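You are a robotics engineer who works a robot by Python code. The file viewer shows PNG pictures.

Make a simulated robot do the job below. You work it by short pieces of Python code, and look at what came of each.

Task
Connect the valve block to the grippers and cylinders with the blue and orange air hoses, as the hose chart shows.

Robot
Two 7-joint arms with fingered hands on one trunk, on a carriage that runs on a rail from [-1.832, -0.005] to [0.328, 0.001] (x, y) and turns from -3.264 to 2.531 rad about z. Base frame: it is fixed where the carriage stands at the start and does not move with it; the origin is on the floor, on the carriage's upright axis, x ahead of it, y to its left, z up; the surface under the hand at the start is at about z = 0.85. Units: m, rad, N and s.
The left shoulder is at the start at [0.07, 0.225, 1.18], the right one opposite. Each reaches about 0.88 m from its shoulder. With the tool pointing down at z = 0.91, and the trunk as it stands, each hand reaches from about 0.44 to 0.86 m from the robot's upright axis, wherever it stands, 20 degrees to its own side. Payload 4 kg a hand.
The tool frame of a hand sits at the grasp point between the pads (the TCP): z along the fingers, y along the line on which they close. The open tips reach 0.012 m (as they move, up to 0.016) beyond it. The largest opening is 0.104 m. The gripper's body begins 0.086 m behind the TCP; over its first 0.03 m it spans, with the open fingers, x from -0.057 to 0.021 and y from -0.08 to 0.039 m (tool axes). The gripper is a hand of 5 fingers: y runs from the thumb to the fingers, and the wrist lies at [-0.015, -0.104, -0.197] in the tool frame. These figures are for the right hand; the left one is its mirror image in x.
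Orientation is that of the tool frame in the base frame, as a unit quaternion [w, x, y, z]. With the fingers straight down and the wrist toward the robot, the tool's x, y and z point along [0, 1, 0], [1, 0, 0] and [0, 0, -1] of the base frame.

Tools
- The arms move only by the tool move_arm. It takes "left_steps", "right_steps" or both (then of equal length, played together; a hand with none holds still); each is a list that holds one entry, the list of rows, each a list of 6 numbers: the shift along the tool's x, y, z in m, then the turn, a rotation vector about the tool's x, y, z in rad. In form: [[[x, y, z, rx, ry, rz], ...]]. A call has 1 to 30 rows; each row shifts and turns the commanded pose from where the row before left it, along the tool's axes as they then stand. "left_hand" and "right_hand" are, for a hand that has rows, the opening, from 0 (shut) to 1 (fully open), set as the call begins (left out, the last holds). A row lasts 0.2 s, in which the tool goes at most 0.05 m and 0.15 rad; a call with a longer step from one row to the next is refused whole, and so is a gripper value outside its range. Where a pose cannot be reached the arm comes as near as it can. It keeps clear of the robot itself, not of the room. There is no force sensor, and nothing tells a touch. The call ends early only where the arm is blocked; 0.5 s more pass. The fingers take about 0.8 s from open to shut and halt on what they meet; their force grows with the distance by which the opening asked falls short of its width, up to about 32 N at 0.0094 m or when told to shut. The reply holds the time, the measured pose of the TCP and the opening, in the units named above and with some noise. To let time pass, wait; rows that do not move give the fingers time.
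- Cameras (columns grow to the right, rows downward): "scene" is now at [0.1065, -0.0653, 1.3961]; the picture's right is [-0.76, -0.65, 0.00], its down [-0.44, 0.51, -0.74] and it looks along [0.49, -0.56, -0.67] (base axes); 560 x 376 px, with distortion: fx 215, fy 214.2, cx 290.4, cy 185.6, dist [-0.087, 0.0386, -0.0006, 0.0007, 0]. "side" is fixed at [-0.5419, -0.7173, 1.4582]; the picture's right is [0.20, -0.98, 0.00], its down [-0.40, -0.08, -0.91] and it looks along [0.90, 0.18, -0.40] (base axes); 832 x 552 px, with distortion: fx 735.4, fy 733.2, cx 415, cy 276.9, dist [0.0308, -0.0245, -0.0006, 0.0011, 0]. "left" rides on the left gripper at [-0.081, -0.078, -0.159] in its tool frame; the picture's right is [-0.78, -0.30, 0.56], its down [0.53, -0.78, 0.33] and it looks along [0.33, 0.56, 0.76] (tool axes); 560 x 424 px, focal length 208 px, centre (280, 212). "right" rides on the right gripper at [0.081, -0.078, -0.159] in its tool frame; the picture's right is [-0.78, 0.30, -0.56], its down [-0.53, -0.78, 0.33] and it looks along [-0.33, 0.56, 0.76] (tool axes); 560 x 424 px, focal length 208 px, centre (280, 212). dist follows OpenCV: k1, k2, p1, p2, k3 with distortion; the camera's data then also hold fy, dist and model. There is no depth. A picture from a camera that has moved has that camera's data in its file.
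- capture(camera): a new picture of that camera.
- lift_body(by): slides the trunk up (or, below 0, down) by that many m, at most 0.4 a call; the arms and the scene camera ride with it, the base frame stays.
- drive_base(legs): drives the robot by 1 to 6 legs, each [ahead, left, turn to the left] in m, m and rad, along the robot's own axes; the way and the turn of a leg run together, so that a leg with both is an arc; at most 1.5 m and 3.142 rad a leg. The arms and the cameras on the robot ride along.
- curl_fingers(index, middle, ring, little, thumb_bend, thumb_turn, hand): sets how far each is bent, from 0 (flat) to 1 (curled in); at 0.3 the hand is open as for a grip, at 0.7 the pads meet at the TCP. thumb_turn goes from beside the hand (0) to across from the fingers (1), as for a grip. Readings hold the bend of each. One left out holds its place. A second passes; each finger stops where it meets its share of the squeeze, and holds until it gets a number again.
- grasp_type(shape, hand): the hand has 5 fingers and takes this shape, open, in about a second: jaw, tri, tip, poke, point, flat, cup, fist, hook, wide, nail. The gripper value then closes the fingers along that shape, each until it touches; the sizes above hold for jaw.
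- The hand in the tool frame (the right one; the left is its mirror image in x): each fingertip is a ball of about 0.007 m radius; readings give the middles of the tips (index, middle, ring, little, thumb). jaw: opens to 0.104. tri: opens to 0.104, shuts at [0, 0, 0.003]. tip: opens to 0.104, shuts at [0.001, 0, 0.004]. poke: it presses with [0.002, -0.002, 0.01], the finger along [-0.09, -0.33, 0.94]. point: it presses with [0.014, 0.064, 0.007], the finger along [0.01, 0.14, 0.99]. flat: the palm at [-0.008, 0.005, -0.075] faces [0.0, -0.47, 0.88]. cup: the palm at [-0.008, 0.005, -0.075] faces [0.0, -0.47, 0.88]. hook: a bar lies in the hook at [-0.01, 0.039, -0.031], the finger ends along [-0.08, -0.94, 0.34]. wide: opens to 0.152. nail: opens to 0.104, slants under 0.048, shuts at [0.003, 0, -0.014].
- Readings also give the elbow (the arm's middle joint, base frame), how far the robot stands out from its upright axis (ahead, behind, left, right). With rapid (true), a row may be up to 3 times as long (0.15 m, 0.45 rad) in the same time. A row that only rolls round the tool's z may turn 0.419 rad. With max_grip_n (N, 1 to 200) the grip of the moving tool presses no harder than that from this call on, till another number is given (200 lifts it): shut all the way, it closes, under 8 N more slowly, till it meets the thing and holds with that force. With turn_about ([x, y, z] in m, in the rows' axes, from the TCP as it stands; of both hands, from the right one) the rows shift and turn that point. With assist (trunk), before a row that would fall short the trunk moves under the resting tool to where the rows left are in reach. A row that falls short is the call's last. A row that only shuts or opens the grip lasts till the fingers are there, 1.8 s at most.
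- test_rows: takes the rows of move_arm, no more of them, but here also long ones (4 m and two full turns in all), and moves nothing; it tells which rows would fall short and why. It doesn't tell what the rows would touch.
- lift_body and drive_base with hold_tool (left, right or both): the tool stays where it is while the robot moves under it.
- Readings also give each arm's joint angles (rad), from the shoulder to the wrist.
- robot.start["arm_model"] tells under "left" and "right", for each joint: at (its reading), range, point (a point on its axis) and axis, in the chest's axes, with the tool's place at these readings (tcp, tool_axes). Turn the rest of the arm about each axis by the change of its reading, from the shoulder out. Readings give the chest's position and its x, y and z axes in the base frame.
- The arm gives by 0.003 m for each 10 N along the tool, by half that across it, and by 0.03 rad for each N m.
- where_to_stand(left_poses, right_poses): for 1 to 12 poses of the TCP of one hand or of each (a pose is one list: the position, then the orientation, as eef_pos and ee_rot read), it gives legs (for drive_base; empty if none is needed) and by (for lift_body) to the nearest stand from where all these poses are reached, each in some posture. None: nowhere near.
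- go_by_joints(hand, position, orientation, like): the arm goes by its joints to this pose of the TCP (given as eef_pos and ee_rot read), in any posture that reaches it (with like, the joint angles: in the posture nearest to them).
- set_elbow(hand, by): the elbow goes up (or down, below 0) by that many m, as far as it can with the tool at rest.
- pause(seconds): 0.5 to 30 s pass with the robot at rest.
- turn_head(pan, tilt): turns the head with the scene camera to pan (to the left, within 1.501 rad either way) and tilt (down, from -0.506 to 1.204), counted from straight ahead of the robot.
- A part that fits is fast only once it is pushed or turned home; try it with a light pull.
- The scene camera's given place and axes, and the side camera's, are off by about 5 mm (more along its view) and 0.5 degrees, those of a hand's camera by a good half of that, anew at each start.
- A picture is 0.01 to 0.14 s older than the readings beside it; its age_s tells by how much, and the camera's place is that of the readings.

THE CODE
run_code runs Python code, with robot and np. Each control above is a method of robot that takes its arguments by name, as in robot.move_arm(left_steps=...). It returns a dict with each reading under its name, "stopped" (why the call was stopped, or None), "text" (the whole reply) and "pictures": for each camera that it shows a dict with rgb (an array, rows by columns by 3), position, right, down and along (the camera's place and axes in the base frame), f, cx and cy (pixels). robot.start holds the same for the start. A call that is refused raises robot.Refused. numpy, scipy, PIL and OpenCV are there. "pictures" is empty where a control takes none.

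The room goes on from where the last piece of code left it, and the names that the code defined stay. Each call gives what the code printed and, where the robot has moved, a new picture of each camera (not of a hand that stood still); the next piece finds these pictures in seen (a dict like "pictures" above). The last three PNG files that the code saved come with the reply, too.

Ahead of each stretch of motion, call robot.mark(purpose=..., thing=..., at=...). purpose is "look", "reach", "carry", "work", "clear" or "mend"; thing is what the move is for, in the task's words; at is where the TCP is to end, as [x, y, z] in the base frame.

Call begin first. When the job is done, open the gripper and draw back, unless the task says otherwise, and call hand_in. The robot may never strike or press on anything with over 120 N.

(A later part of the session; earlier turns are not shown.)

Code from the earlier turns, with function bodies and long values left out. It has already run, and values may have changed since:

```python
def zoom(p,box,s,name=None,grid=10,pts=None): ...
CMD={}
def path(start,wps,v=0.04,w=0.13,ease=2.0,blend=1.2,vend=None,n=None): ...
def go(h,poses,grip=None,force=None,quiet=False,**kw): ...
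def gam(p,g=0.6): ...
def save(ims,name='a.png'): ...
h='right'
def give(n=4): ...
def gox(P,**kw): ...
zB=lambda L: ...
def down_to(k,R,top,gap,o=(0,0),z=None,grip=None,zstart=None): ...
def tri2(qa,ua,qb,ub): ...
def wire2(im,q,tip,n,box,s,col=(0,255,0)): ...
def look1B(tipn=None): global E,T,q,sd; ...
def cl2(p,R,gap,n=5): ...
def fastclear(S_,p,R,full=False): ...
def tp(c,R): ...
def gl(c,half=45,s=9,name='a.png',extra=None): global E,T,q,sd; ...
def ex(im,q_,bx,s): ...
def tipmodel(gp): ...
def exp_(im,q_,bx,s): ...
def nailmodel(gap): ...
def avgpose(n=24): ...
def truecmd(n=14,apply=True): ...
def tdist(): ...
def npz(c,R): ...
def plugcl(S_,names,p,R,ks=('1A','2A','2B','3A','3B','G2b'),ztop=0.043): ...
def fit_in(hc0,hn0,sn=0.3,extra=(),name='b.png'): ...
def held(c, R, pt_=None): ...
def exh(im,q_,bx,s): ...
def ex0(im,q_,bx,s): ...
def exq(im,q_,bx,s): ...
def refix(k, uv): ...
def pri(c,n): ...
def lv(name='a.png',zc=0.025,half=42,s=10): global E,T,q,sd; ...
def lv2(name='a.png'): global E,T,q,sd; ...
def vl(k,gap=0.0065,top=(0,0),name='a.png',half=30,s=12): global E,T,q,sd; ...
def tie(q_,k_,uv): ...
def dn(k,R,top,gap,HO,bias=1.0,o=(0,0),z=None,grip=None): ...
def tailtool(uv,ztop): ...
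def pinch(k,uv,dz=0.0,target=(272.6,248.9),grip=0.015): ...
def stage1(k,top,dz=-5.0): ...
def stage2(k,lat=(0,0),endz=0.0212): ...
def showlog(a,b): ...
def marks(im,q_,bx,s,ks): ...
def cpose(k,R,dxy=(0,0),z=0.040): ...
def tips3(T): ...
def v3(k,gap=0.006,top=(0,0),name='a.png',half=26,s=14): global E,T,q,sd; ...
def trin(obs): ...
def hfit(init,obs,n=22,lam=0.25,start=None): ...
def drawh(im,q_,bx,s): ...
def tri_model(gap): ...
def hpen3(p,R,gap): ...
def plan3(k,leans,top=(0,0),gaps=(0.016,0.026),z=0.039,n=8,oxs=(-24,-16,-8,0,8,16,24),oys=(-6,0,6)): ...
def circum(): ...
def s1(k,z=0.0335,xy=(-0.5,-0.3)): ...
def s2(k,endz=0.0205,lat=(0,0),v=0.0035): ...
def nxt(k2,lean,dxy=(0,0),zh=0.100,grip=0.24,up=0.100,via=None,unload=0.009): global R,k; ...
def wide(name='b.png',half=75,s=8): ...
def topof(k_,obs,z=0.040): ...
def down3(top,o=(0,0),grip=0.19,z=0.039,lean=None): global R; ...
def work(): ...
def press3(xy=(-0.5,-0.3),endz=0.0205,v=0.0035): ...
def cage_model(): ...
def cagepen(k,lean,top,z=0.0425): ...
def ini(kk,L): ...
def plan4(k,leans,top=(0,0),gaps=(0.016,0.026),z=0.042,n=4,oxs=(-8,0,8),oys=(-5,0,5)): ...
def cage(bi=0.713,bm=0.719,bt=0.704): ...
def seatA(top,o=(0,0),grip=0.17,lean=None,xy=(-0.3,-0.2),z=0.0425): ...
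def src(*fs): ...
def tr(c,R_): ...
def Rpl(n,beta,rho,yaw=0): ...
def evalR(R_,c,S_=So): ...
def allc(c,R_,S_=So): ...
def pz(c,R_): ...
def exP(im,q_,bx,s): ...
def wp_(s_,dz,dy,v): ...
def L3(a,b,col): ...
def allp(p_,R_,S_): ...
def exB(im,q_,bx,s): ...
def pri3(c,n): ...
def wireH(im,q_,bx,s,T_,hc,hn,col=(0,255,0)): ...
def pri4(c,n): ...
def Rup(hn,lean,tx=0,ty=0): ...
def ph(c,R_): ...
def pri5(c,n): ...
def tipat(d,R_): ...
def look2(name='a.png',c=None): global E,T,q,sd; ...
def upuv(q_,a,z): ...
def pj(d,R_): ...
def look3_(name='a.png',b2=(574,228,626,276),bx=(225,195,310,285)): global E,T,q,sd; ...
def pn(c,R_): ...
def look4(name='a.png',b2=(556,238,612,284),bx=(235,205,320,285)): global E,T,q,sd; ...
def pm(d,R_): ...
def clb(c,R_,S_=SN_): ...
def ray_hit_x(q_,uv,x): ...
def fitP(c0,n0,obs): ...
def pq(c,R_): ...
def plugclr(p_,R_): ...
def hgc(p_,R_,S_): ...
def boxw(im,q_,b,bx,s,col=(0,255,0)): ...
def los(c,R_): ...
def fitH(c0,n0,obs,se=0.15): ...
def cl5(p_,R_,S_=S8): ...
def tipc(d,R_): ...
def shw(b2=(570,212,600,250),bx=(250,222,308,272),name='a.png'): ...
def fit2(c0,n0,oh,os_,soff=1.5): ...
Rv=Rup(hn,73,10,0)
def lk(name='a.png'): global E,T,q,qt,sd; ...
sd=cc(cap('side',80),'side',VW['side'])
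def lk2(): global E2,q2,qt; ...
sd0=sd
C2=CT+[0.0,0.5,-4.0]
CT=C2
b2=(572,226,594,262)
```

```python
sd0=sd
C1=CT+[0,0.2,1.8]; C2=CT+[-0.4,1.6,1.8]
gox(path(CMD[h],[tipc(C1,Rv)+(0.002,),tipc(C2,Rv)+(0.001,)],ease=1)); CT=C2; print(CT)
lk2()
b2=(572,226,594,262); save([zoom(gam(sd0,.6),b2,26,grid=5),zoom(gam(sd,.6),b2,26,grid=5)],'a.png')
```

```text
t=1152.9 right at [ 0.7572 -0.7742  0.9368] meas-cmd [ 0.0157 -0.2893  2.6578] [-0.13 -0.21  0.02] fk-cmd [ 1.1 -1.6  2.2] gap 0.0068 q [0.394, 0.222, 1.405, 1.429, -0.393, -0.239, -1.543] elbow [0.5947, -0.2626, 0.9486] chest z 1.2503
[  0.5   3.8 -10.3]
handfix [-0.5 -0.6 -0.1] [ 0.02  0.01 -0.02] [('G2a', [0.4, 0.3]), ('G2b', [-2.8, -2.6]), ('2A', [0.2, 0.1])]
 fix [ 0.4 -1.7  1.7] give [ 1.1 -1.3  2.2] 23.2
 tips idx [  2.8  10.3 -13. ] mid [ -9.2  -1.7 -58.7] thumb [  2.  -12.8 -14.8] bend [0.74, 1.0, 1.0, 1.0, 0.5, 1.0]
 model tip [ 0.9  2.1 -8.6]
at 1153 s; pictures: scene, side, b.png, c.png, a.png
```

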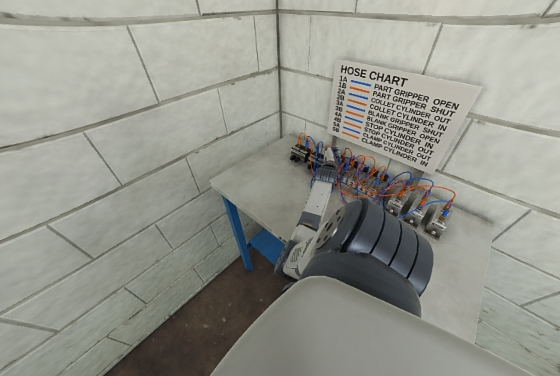

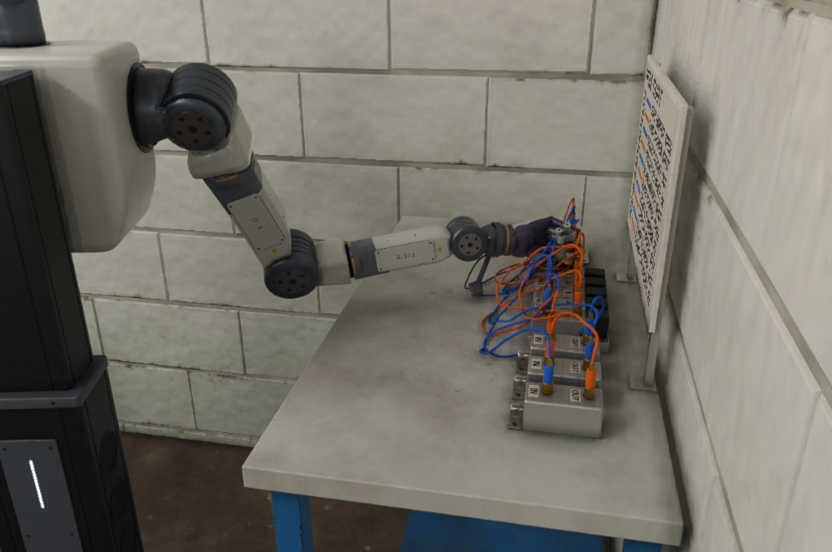

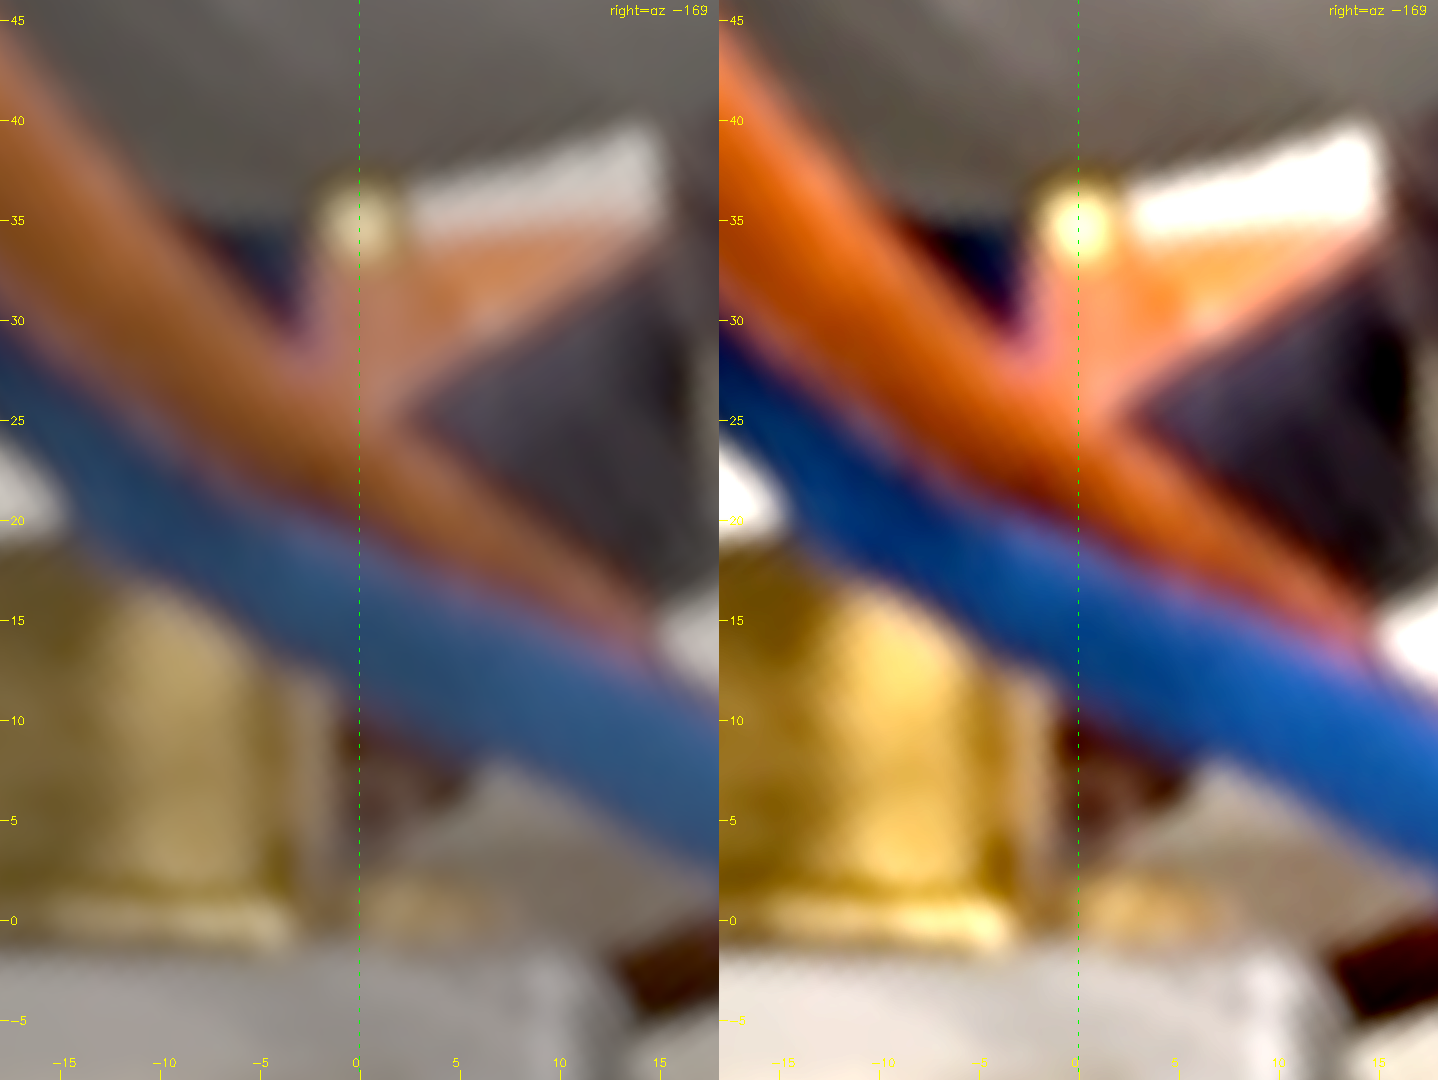

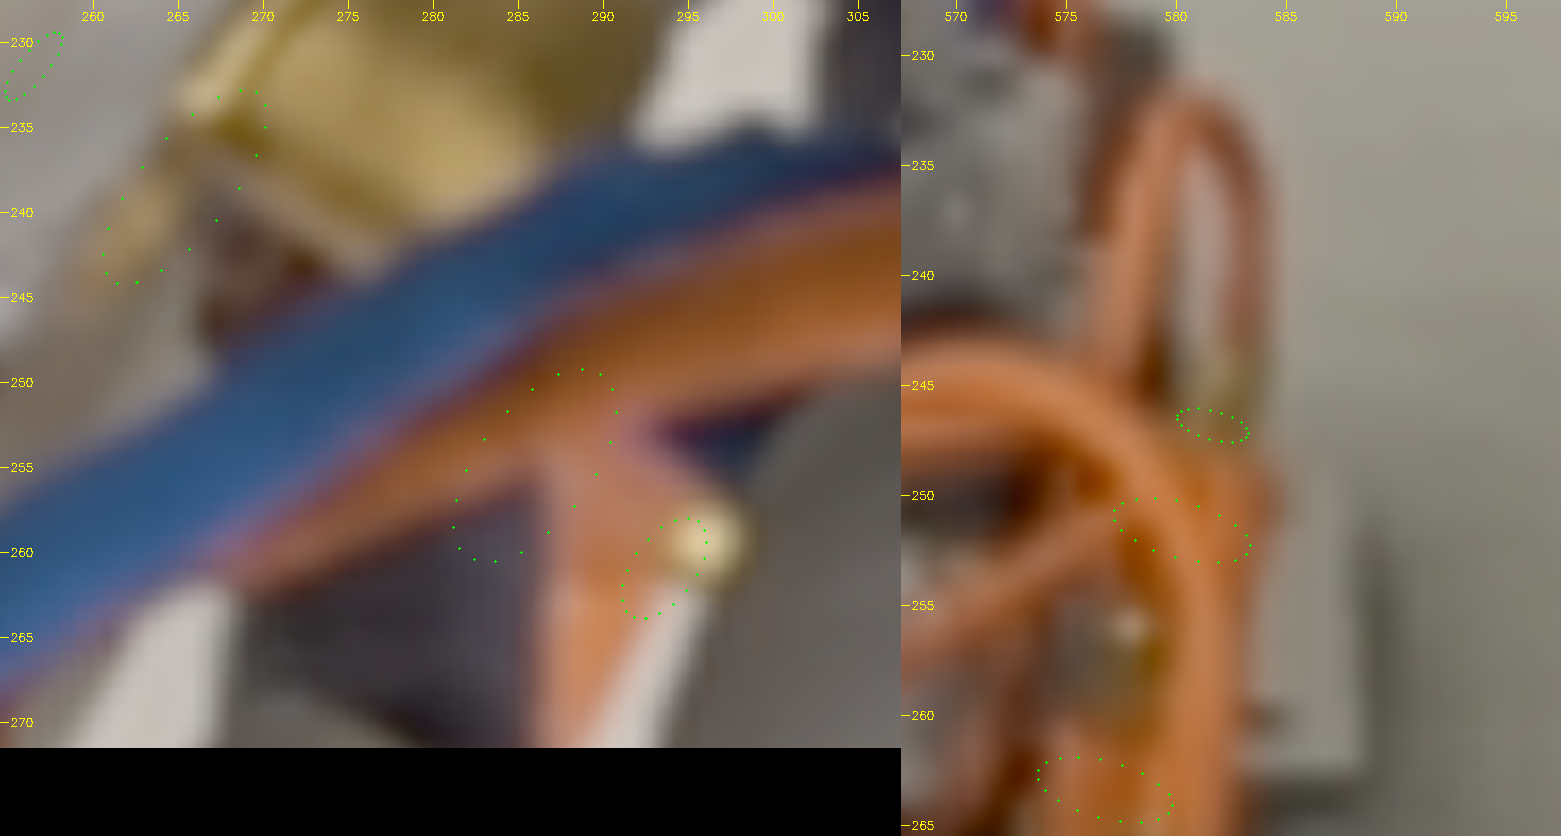

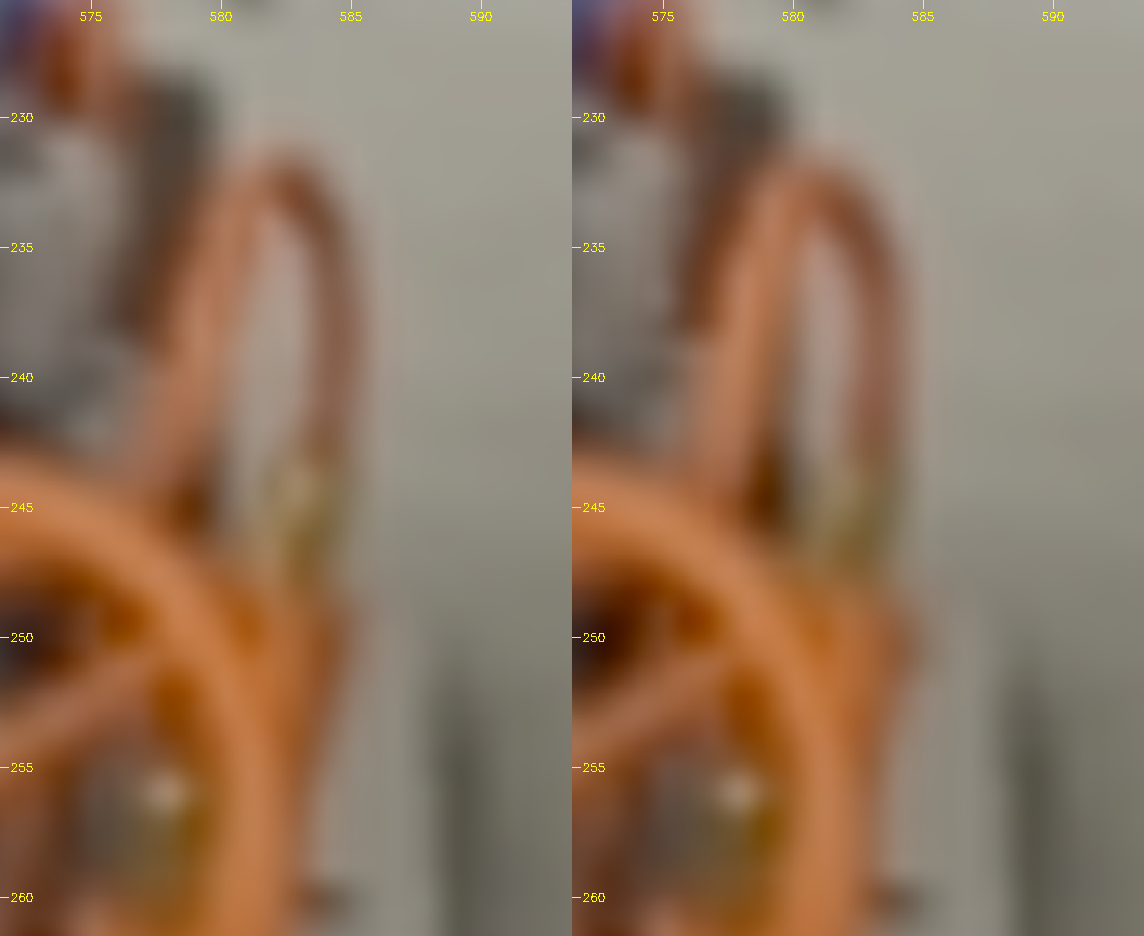

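```python
sd0=sd
C2=CT+[-0.3,2.0,-0.3]
gox(path(CMD[h],[tipc(C2,Rv)+(0.001,)],ease=1)); CT=C2; print(CT)
lk2()
b2=(572,226,594,262); save([zoom(gam(sd0,.6),b2,26,grid=5),zoom(gam(sd,.6),b2,26,grid=5)],'a.png')
```

```text
t=1153.9 right at [ 0.7567 -0.7739  0.9371] meas-cmd [-0.1843 -1.9893  3.2578] [-0.14 -0.33  0.12] fk-cmd [ 1.2 -1.6  2.5] gap 0.0068 q [0.394, 0.216, 1.405, 1.435, -0.394, -0.237, -1.543] elbow [0.5935, -0.2607, 0.9495] chest z 1.2503
[  0.2   5.8 -10.6]
handfix [-0.  -0.7 -0.7] [-0.   -0.06  0.  ] [('G2a', [0.7, 0.5]), ('G2b', [-2.6, -2.4])]
 fix [ 0.9 -2.5  1.5] give [ 1.1 -2.2  2.7] 23.2
 tips idx [  2.8  10.3 -13. ] mid [ -9.2  -1.7 -58.7] thumb [  2.  -12.8 -14.8] bend [0.74, 1.0, 1.0, 1.0, 0.5, 1.0]
 model tip [ 1.1  3.3 -9.1]
at 1154 s; pictures: scene, side, b.png, c.png, a.png
```

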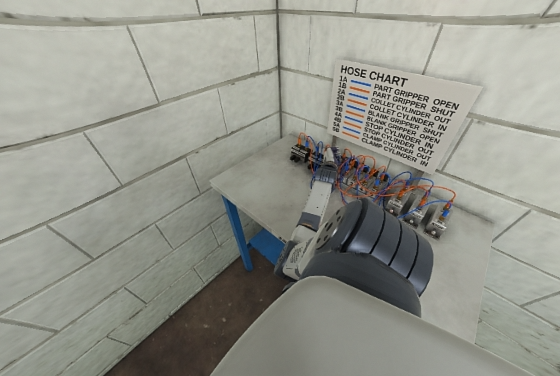

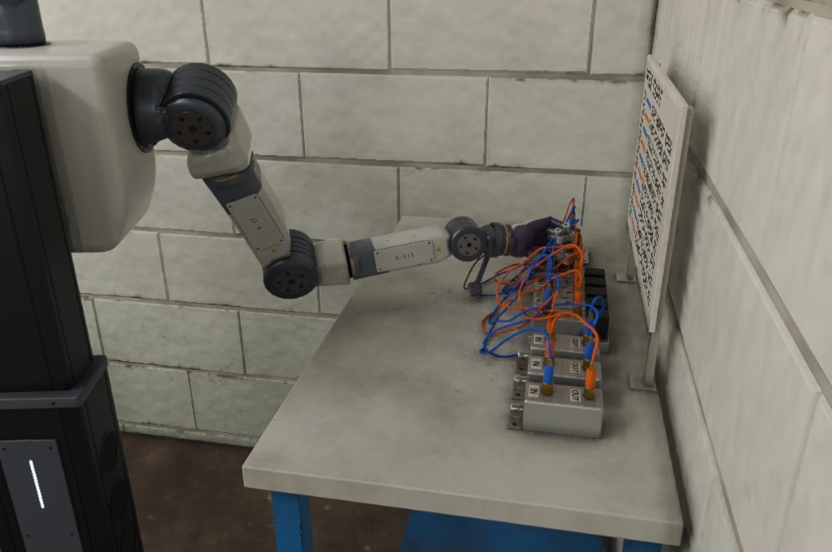

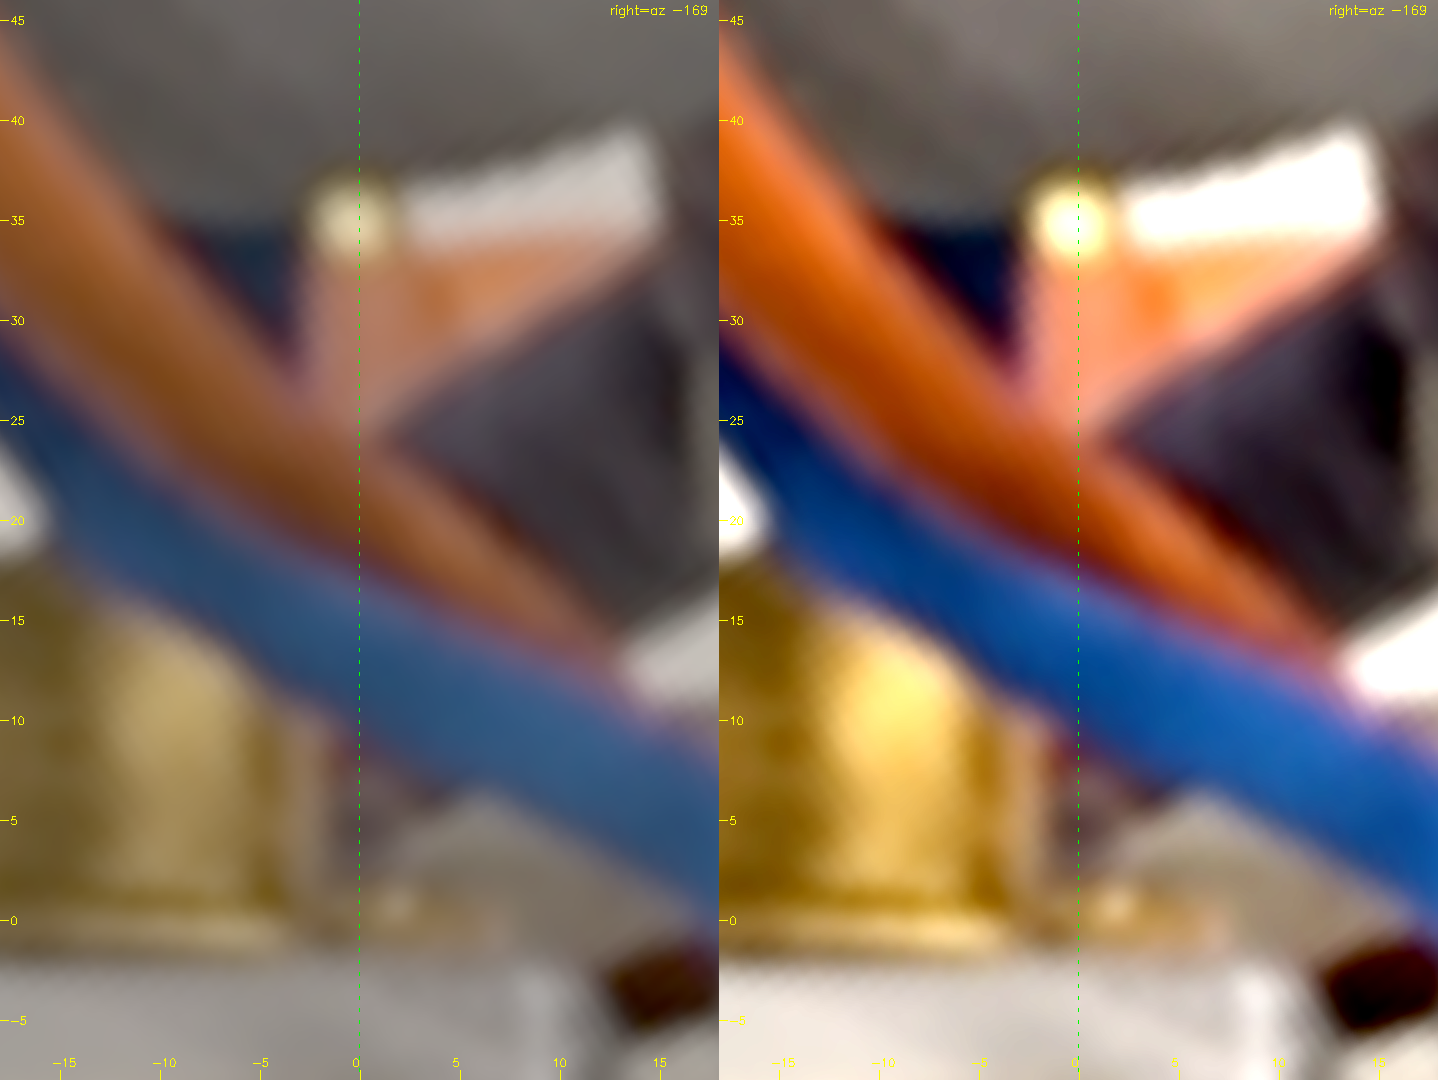

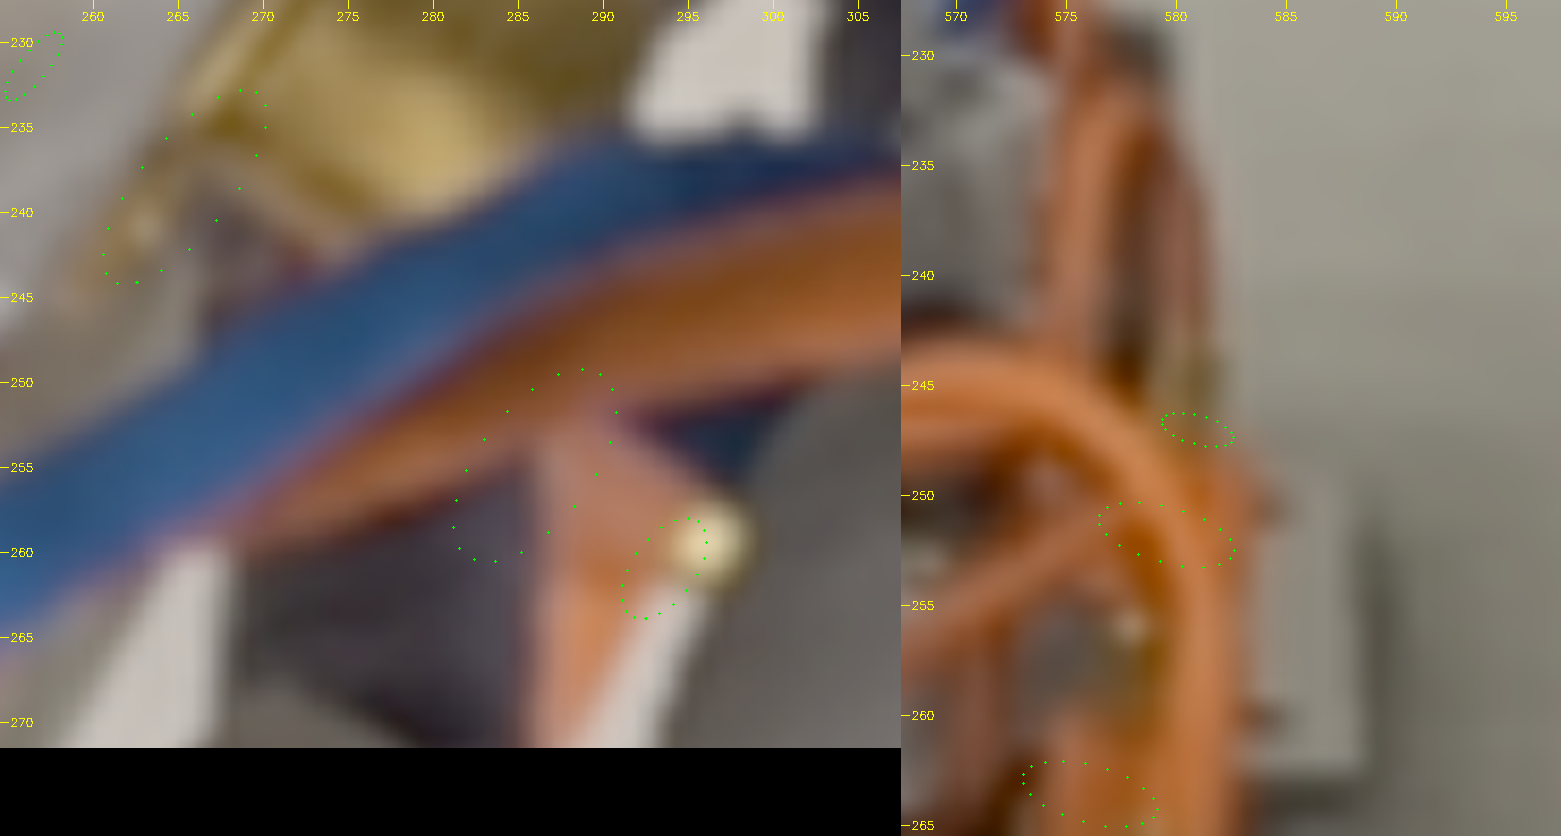

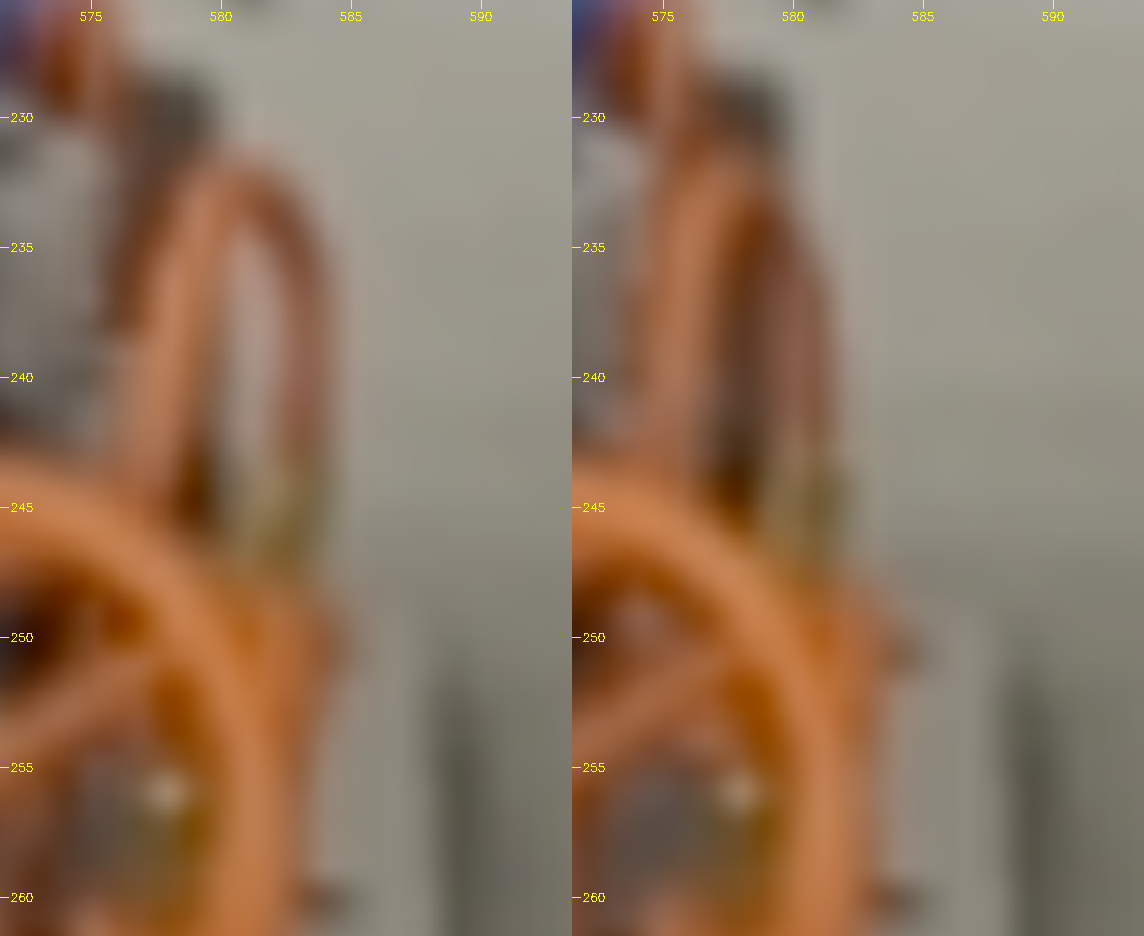

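```python
sd0=sd
C2=CT+[0.2,-2.7,-0.8]
gox(path(CMD[h],[tipc(C2,Rv)+(0.001,)],ease=1)); CT=C2; print(CT)
lk2()
b2=(572,226,594,262); save([zoom(gam(sd0,.6),b2,26,grid=5),zoom(gam(sd,.6),b2,26,grid=5)],'a.png')
```

```text
t=1155.0 right at [ 0.7565 -0.7749  0.9364] meas-cmd [-0.5843 -0.2893  3.3578] [-0.37 -0.3   0.13] fk-cmd [ 0.5 -0.2  2.5] gap 0.0068 q [0.393, 0.22, 1.407, 1.428, -0.394, -0.234, -1.541] elbow [0.596, -0.2627, 0.9466] chest z 1.2504
[  0.4   3.1 -11.4]
handfix [-0.   0.1  0.1] [ 0.02  0.02 -0.02] [('G2a', [0.4, 0.3]), ('G2b', [-2.5, -2.5]), ('2A', [0.2, 0.1])]
 fix [ 0.4 -0.5  2.3] give [ 0.5 -0.7  2.7] 23.2
 tips idx [  2.8  10.3 -13. ] mid [ -9.2  -1.7 -58.7] thumb [  2.  -12.8 -14.8] bend [0.74, 1.0, 1.0, 1.0, 0.5, 1.0]
 model tip [ 0.8  2.6 -9.1]
at 1155 s; pictures: scene, side, b.png, c.png, a.png
```

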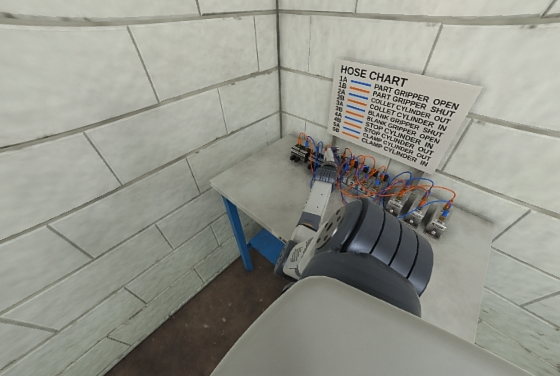

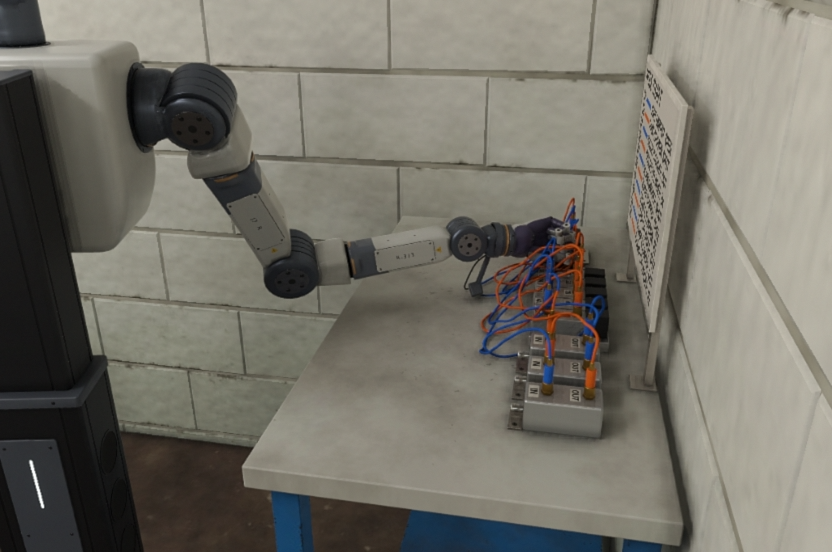

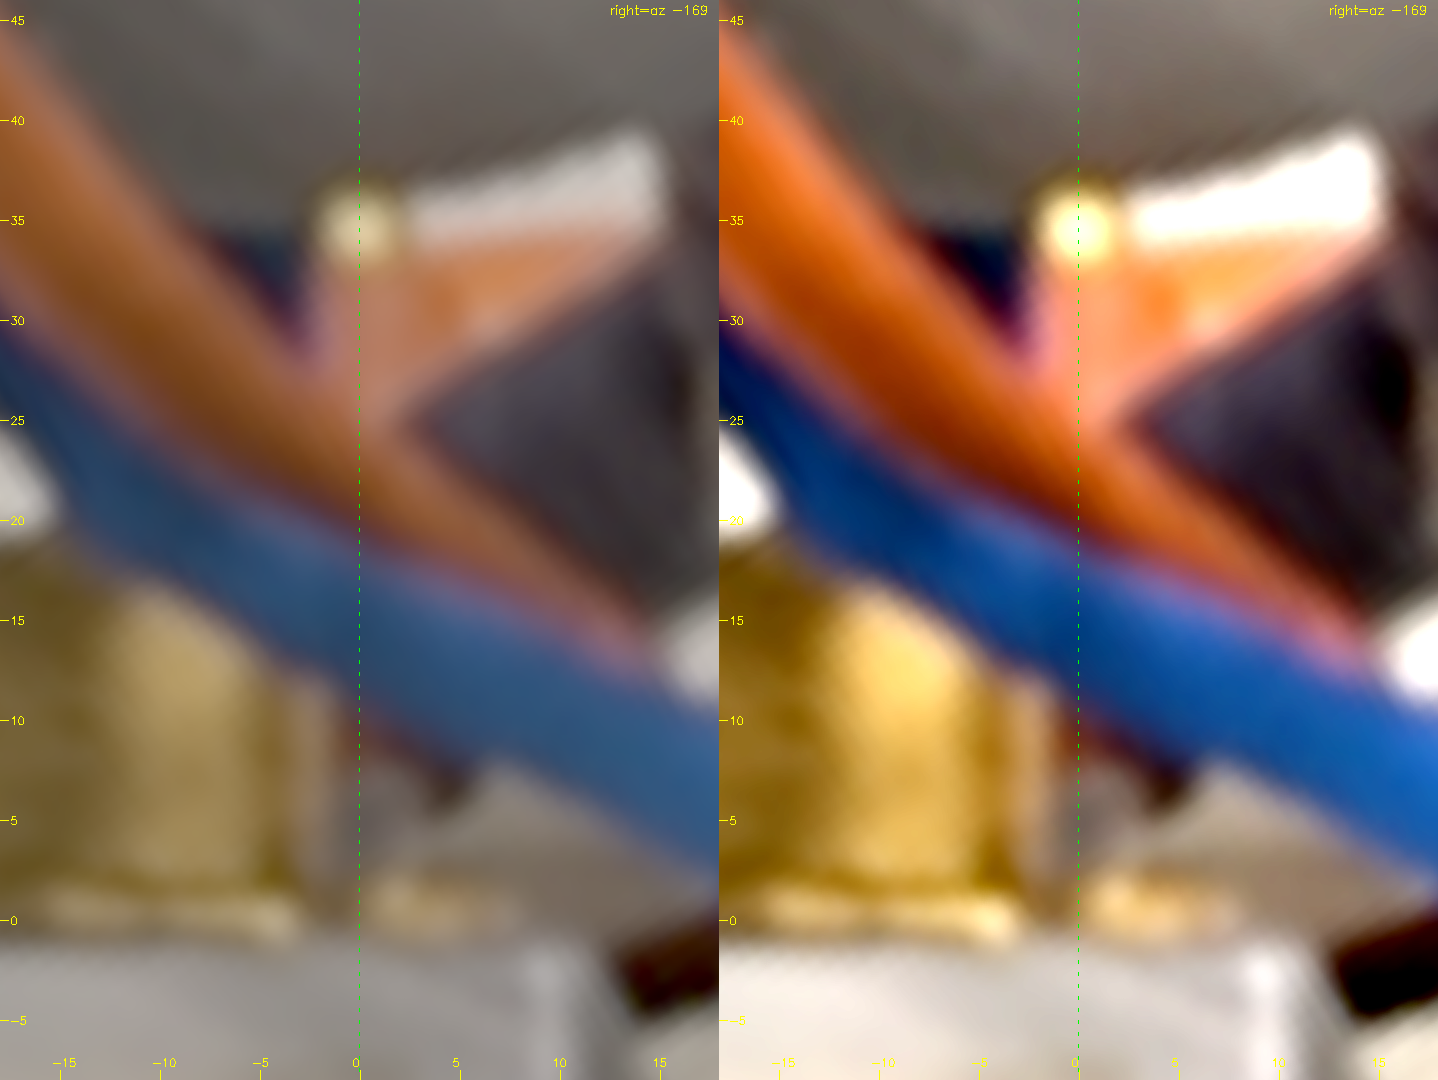

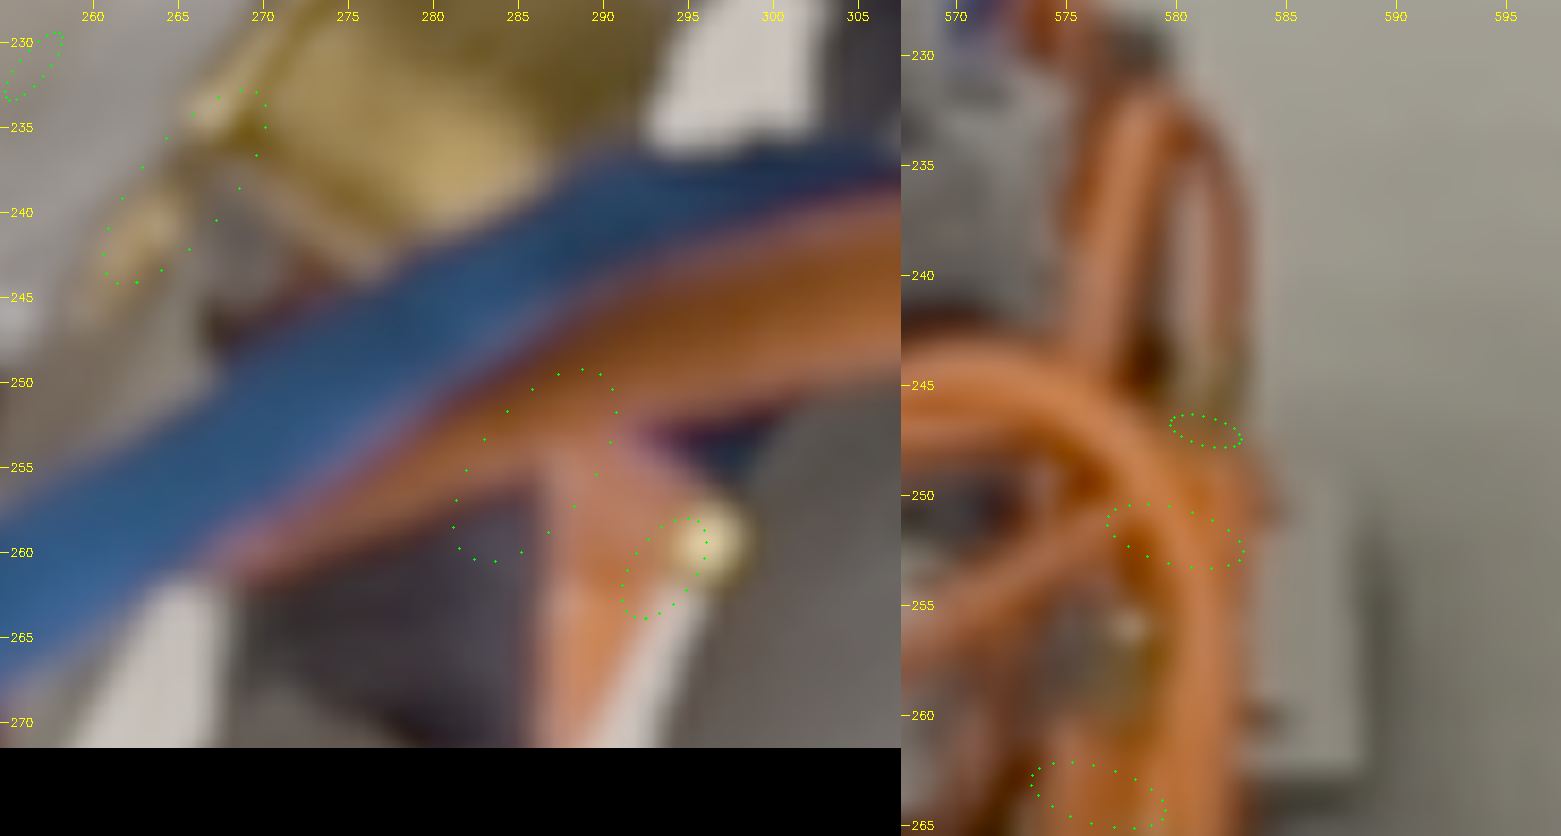

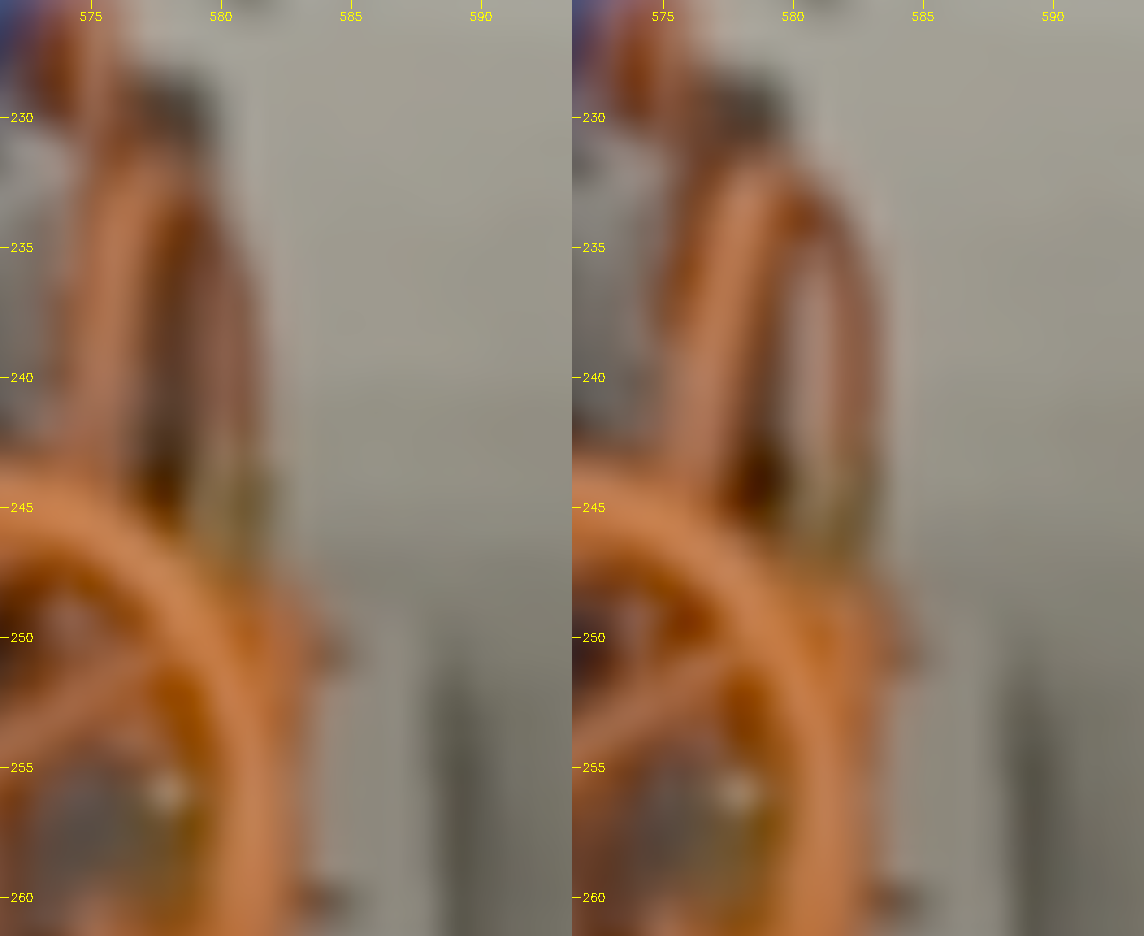

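```python
sd0=sd
C2=CT+[0.0,0.7,2.7]
gox(path(CMD[h],[tipc(C2,Rv)+(0.0015,)],ease=1),quiet=True); CT=C2; print(CT,give(0)[0].round(1))
go(h,[CMD[h]]*2,grip=0.135)
lk2()
b2=(572,226,594,262); save([zoom(gam(sd0,.6),b2,26,grid=5),zoom(gam(sd,.6),b2,26,grid=5)],'a.png')
```

```text
[ 0.4  3.8 -8.7] [ 0.8 -1.4  0.1]
t=1157.2 right at [ 0.7576 -0.7746  0.935 ] meas-cmd [ 0.5157 -0.6893 -0.7422] [-0.11 -0.1   0.13] fk-cmd [ 0.6 -0.5 -1.5] gap 0.0148 q [0.391, 0.218, 1.405, 1.431, -0.394, -0.239, -1.541] elbow [0.5985, -0.2629, 0.95] chest z 1.2503
handfix [ 0.2 -0.6 -1.1] [-0.   -0.06  0.  ] [('G2a', [0.7, 0.5]), ('G2b', [-2.8, -2.5])]
 fix [ 1.1 -1.4 -2.1] give [ 1.2 -1.  -1.3] 25.6
 tips idx [  2.4  12.6 -14.4] mid [ -7.4  -3.1 -48.1] thumb [  3.5 -12.9 -15.8] bend [0.74, 0.94, 0.96, 0.97, 0.5, 1.0]
 model tip [  1.6   2.4 -10.8]
at 1158 s; pictures: scene, right, side, b.png, c.png, a.png
```

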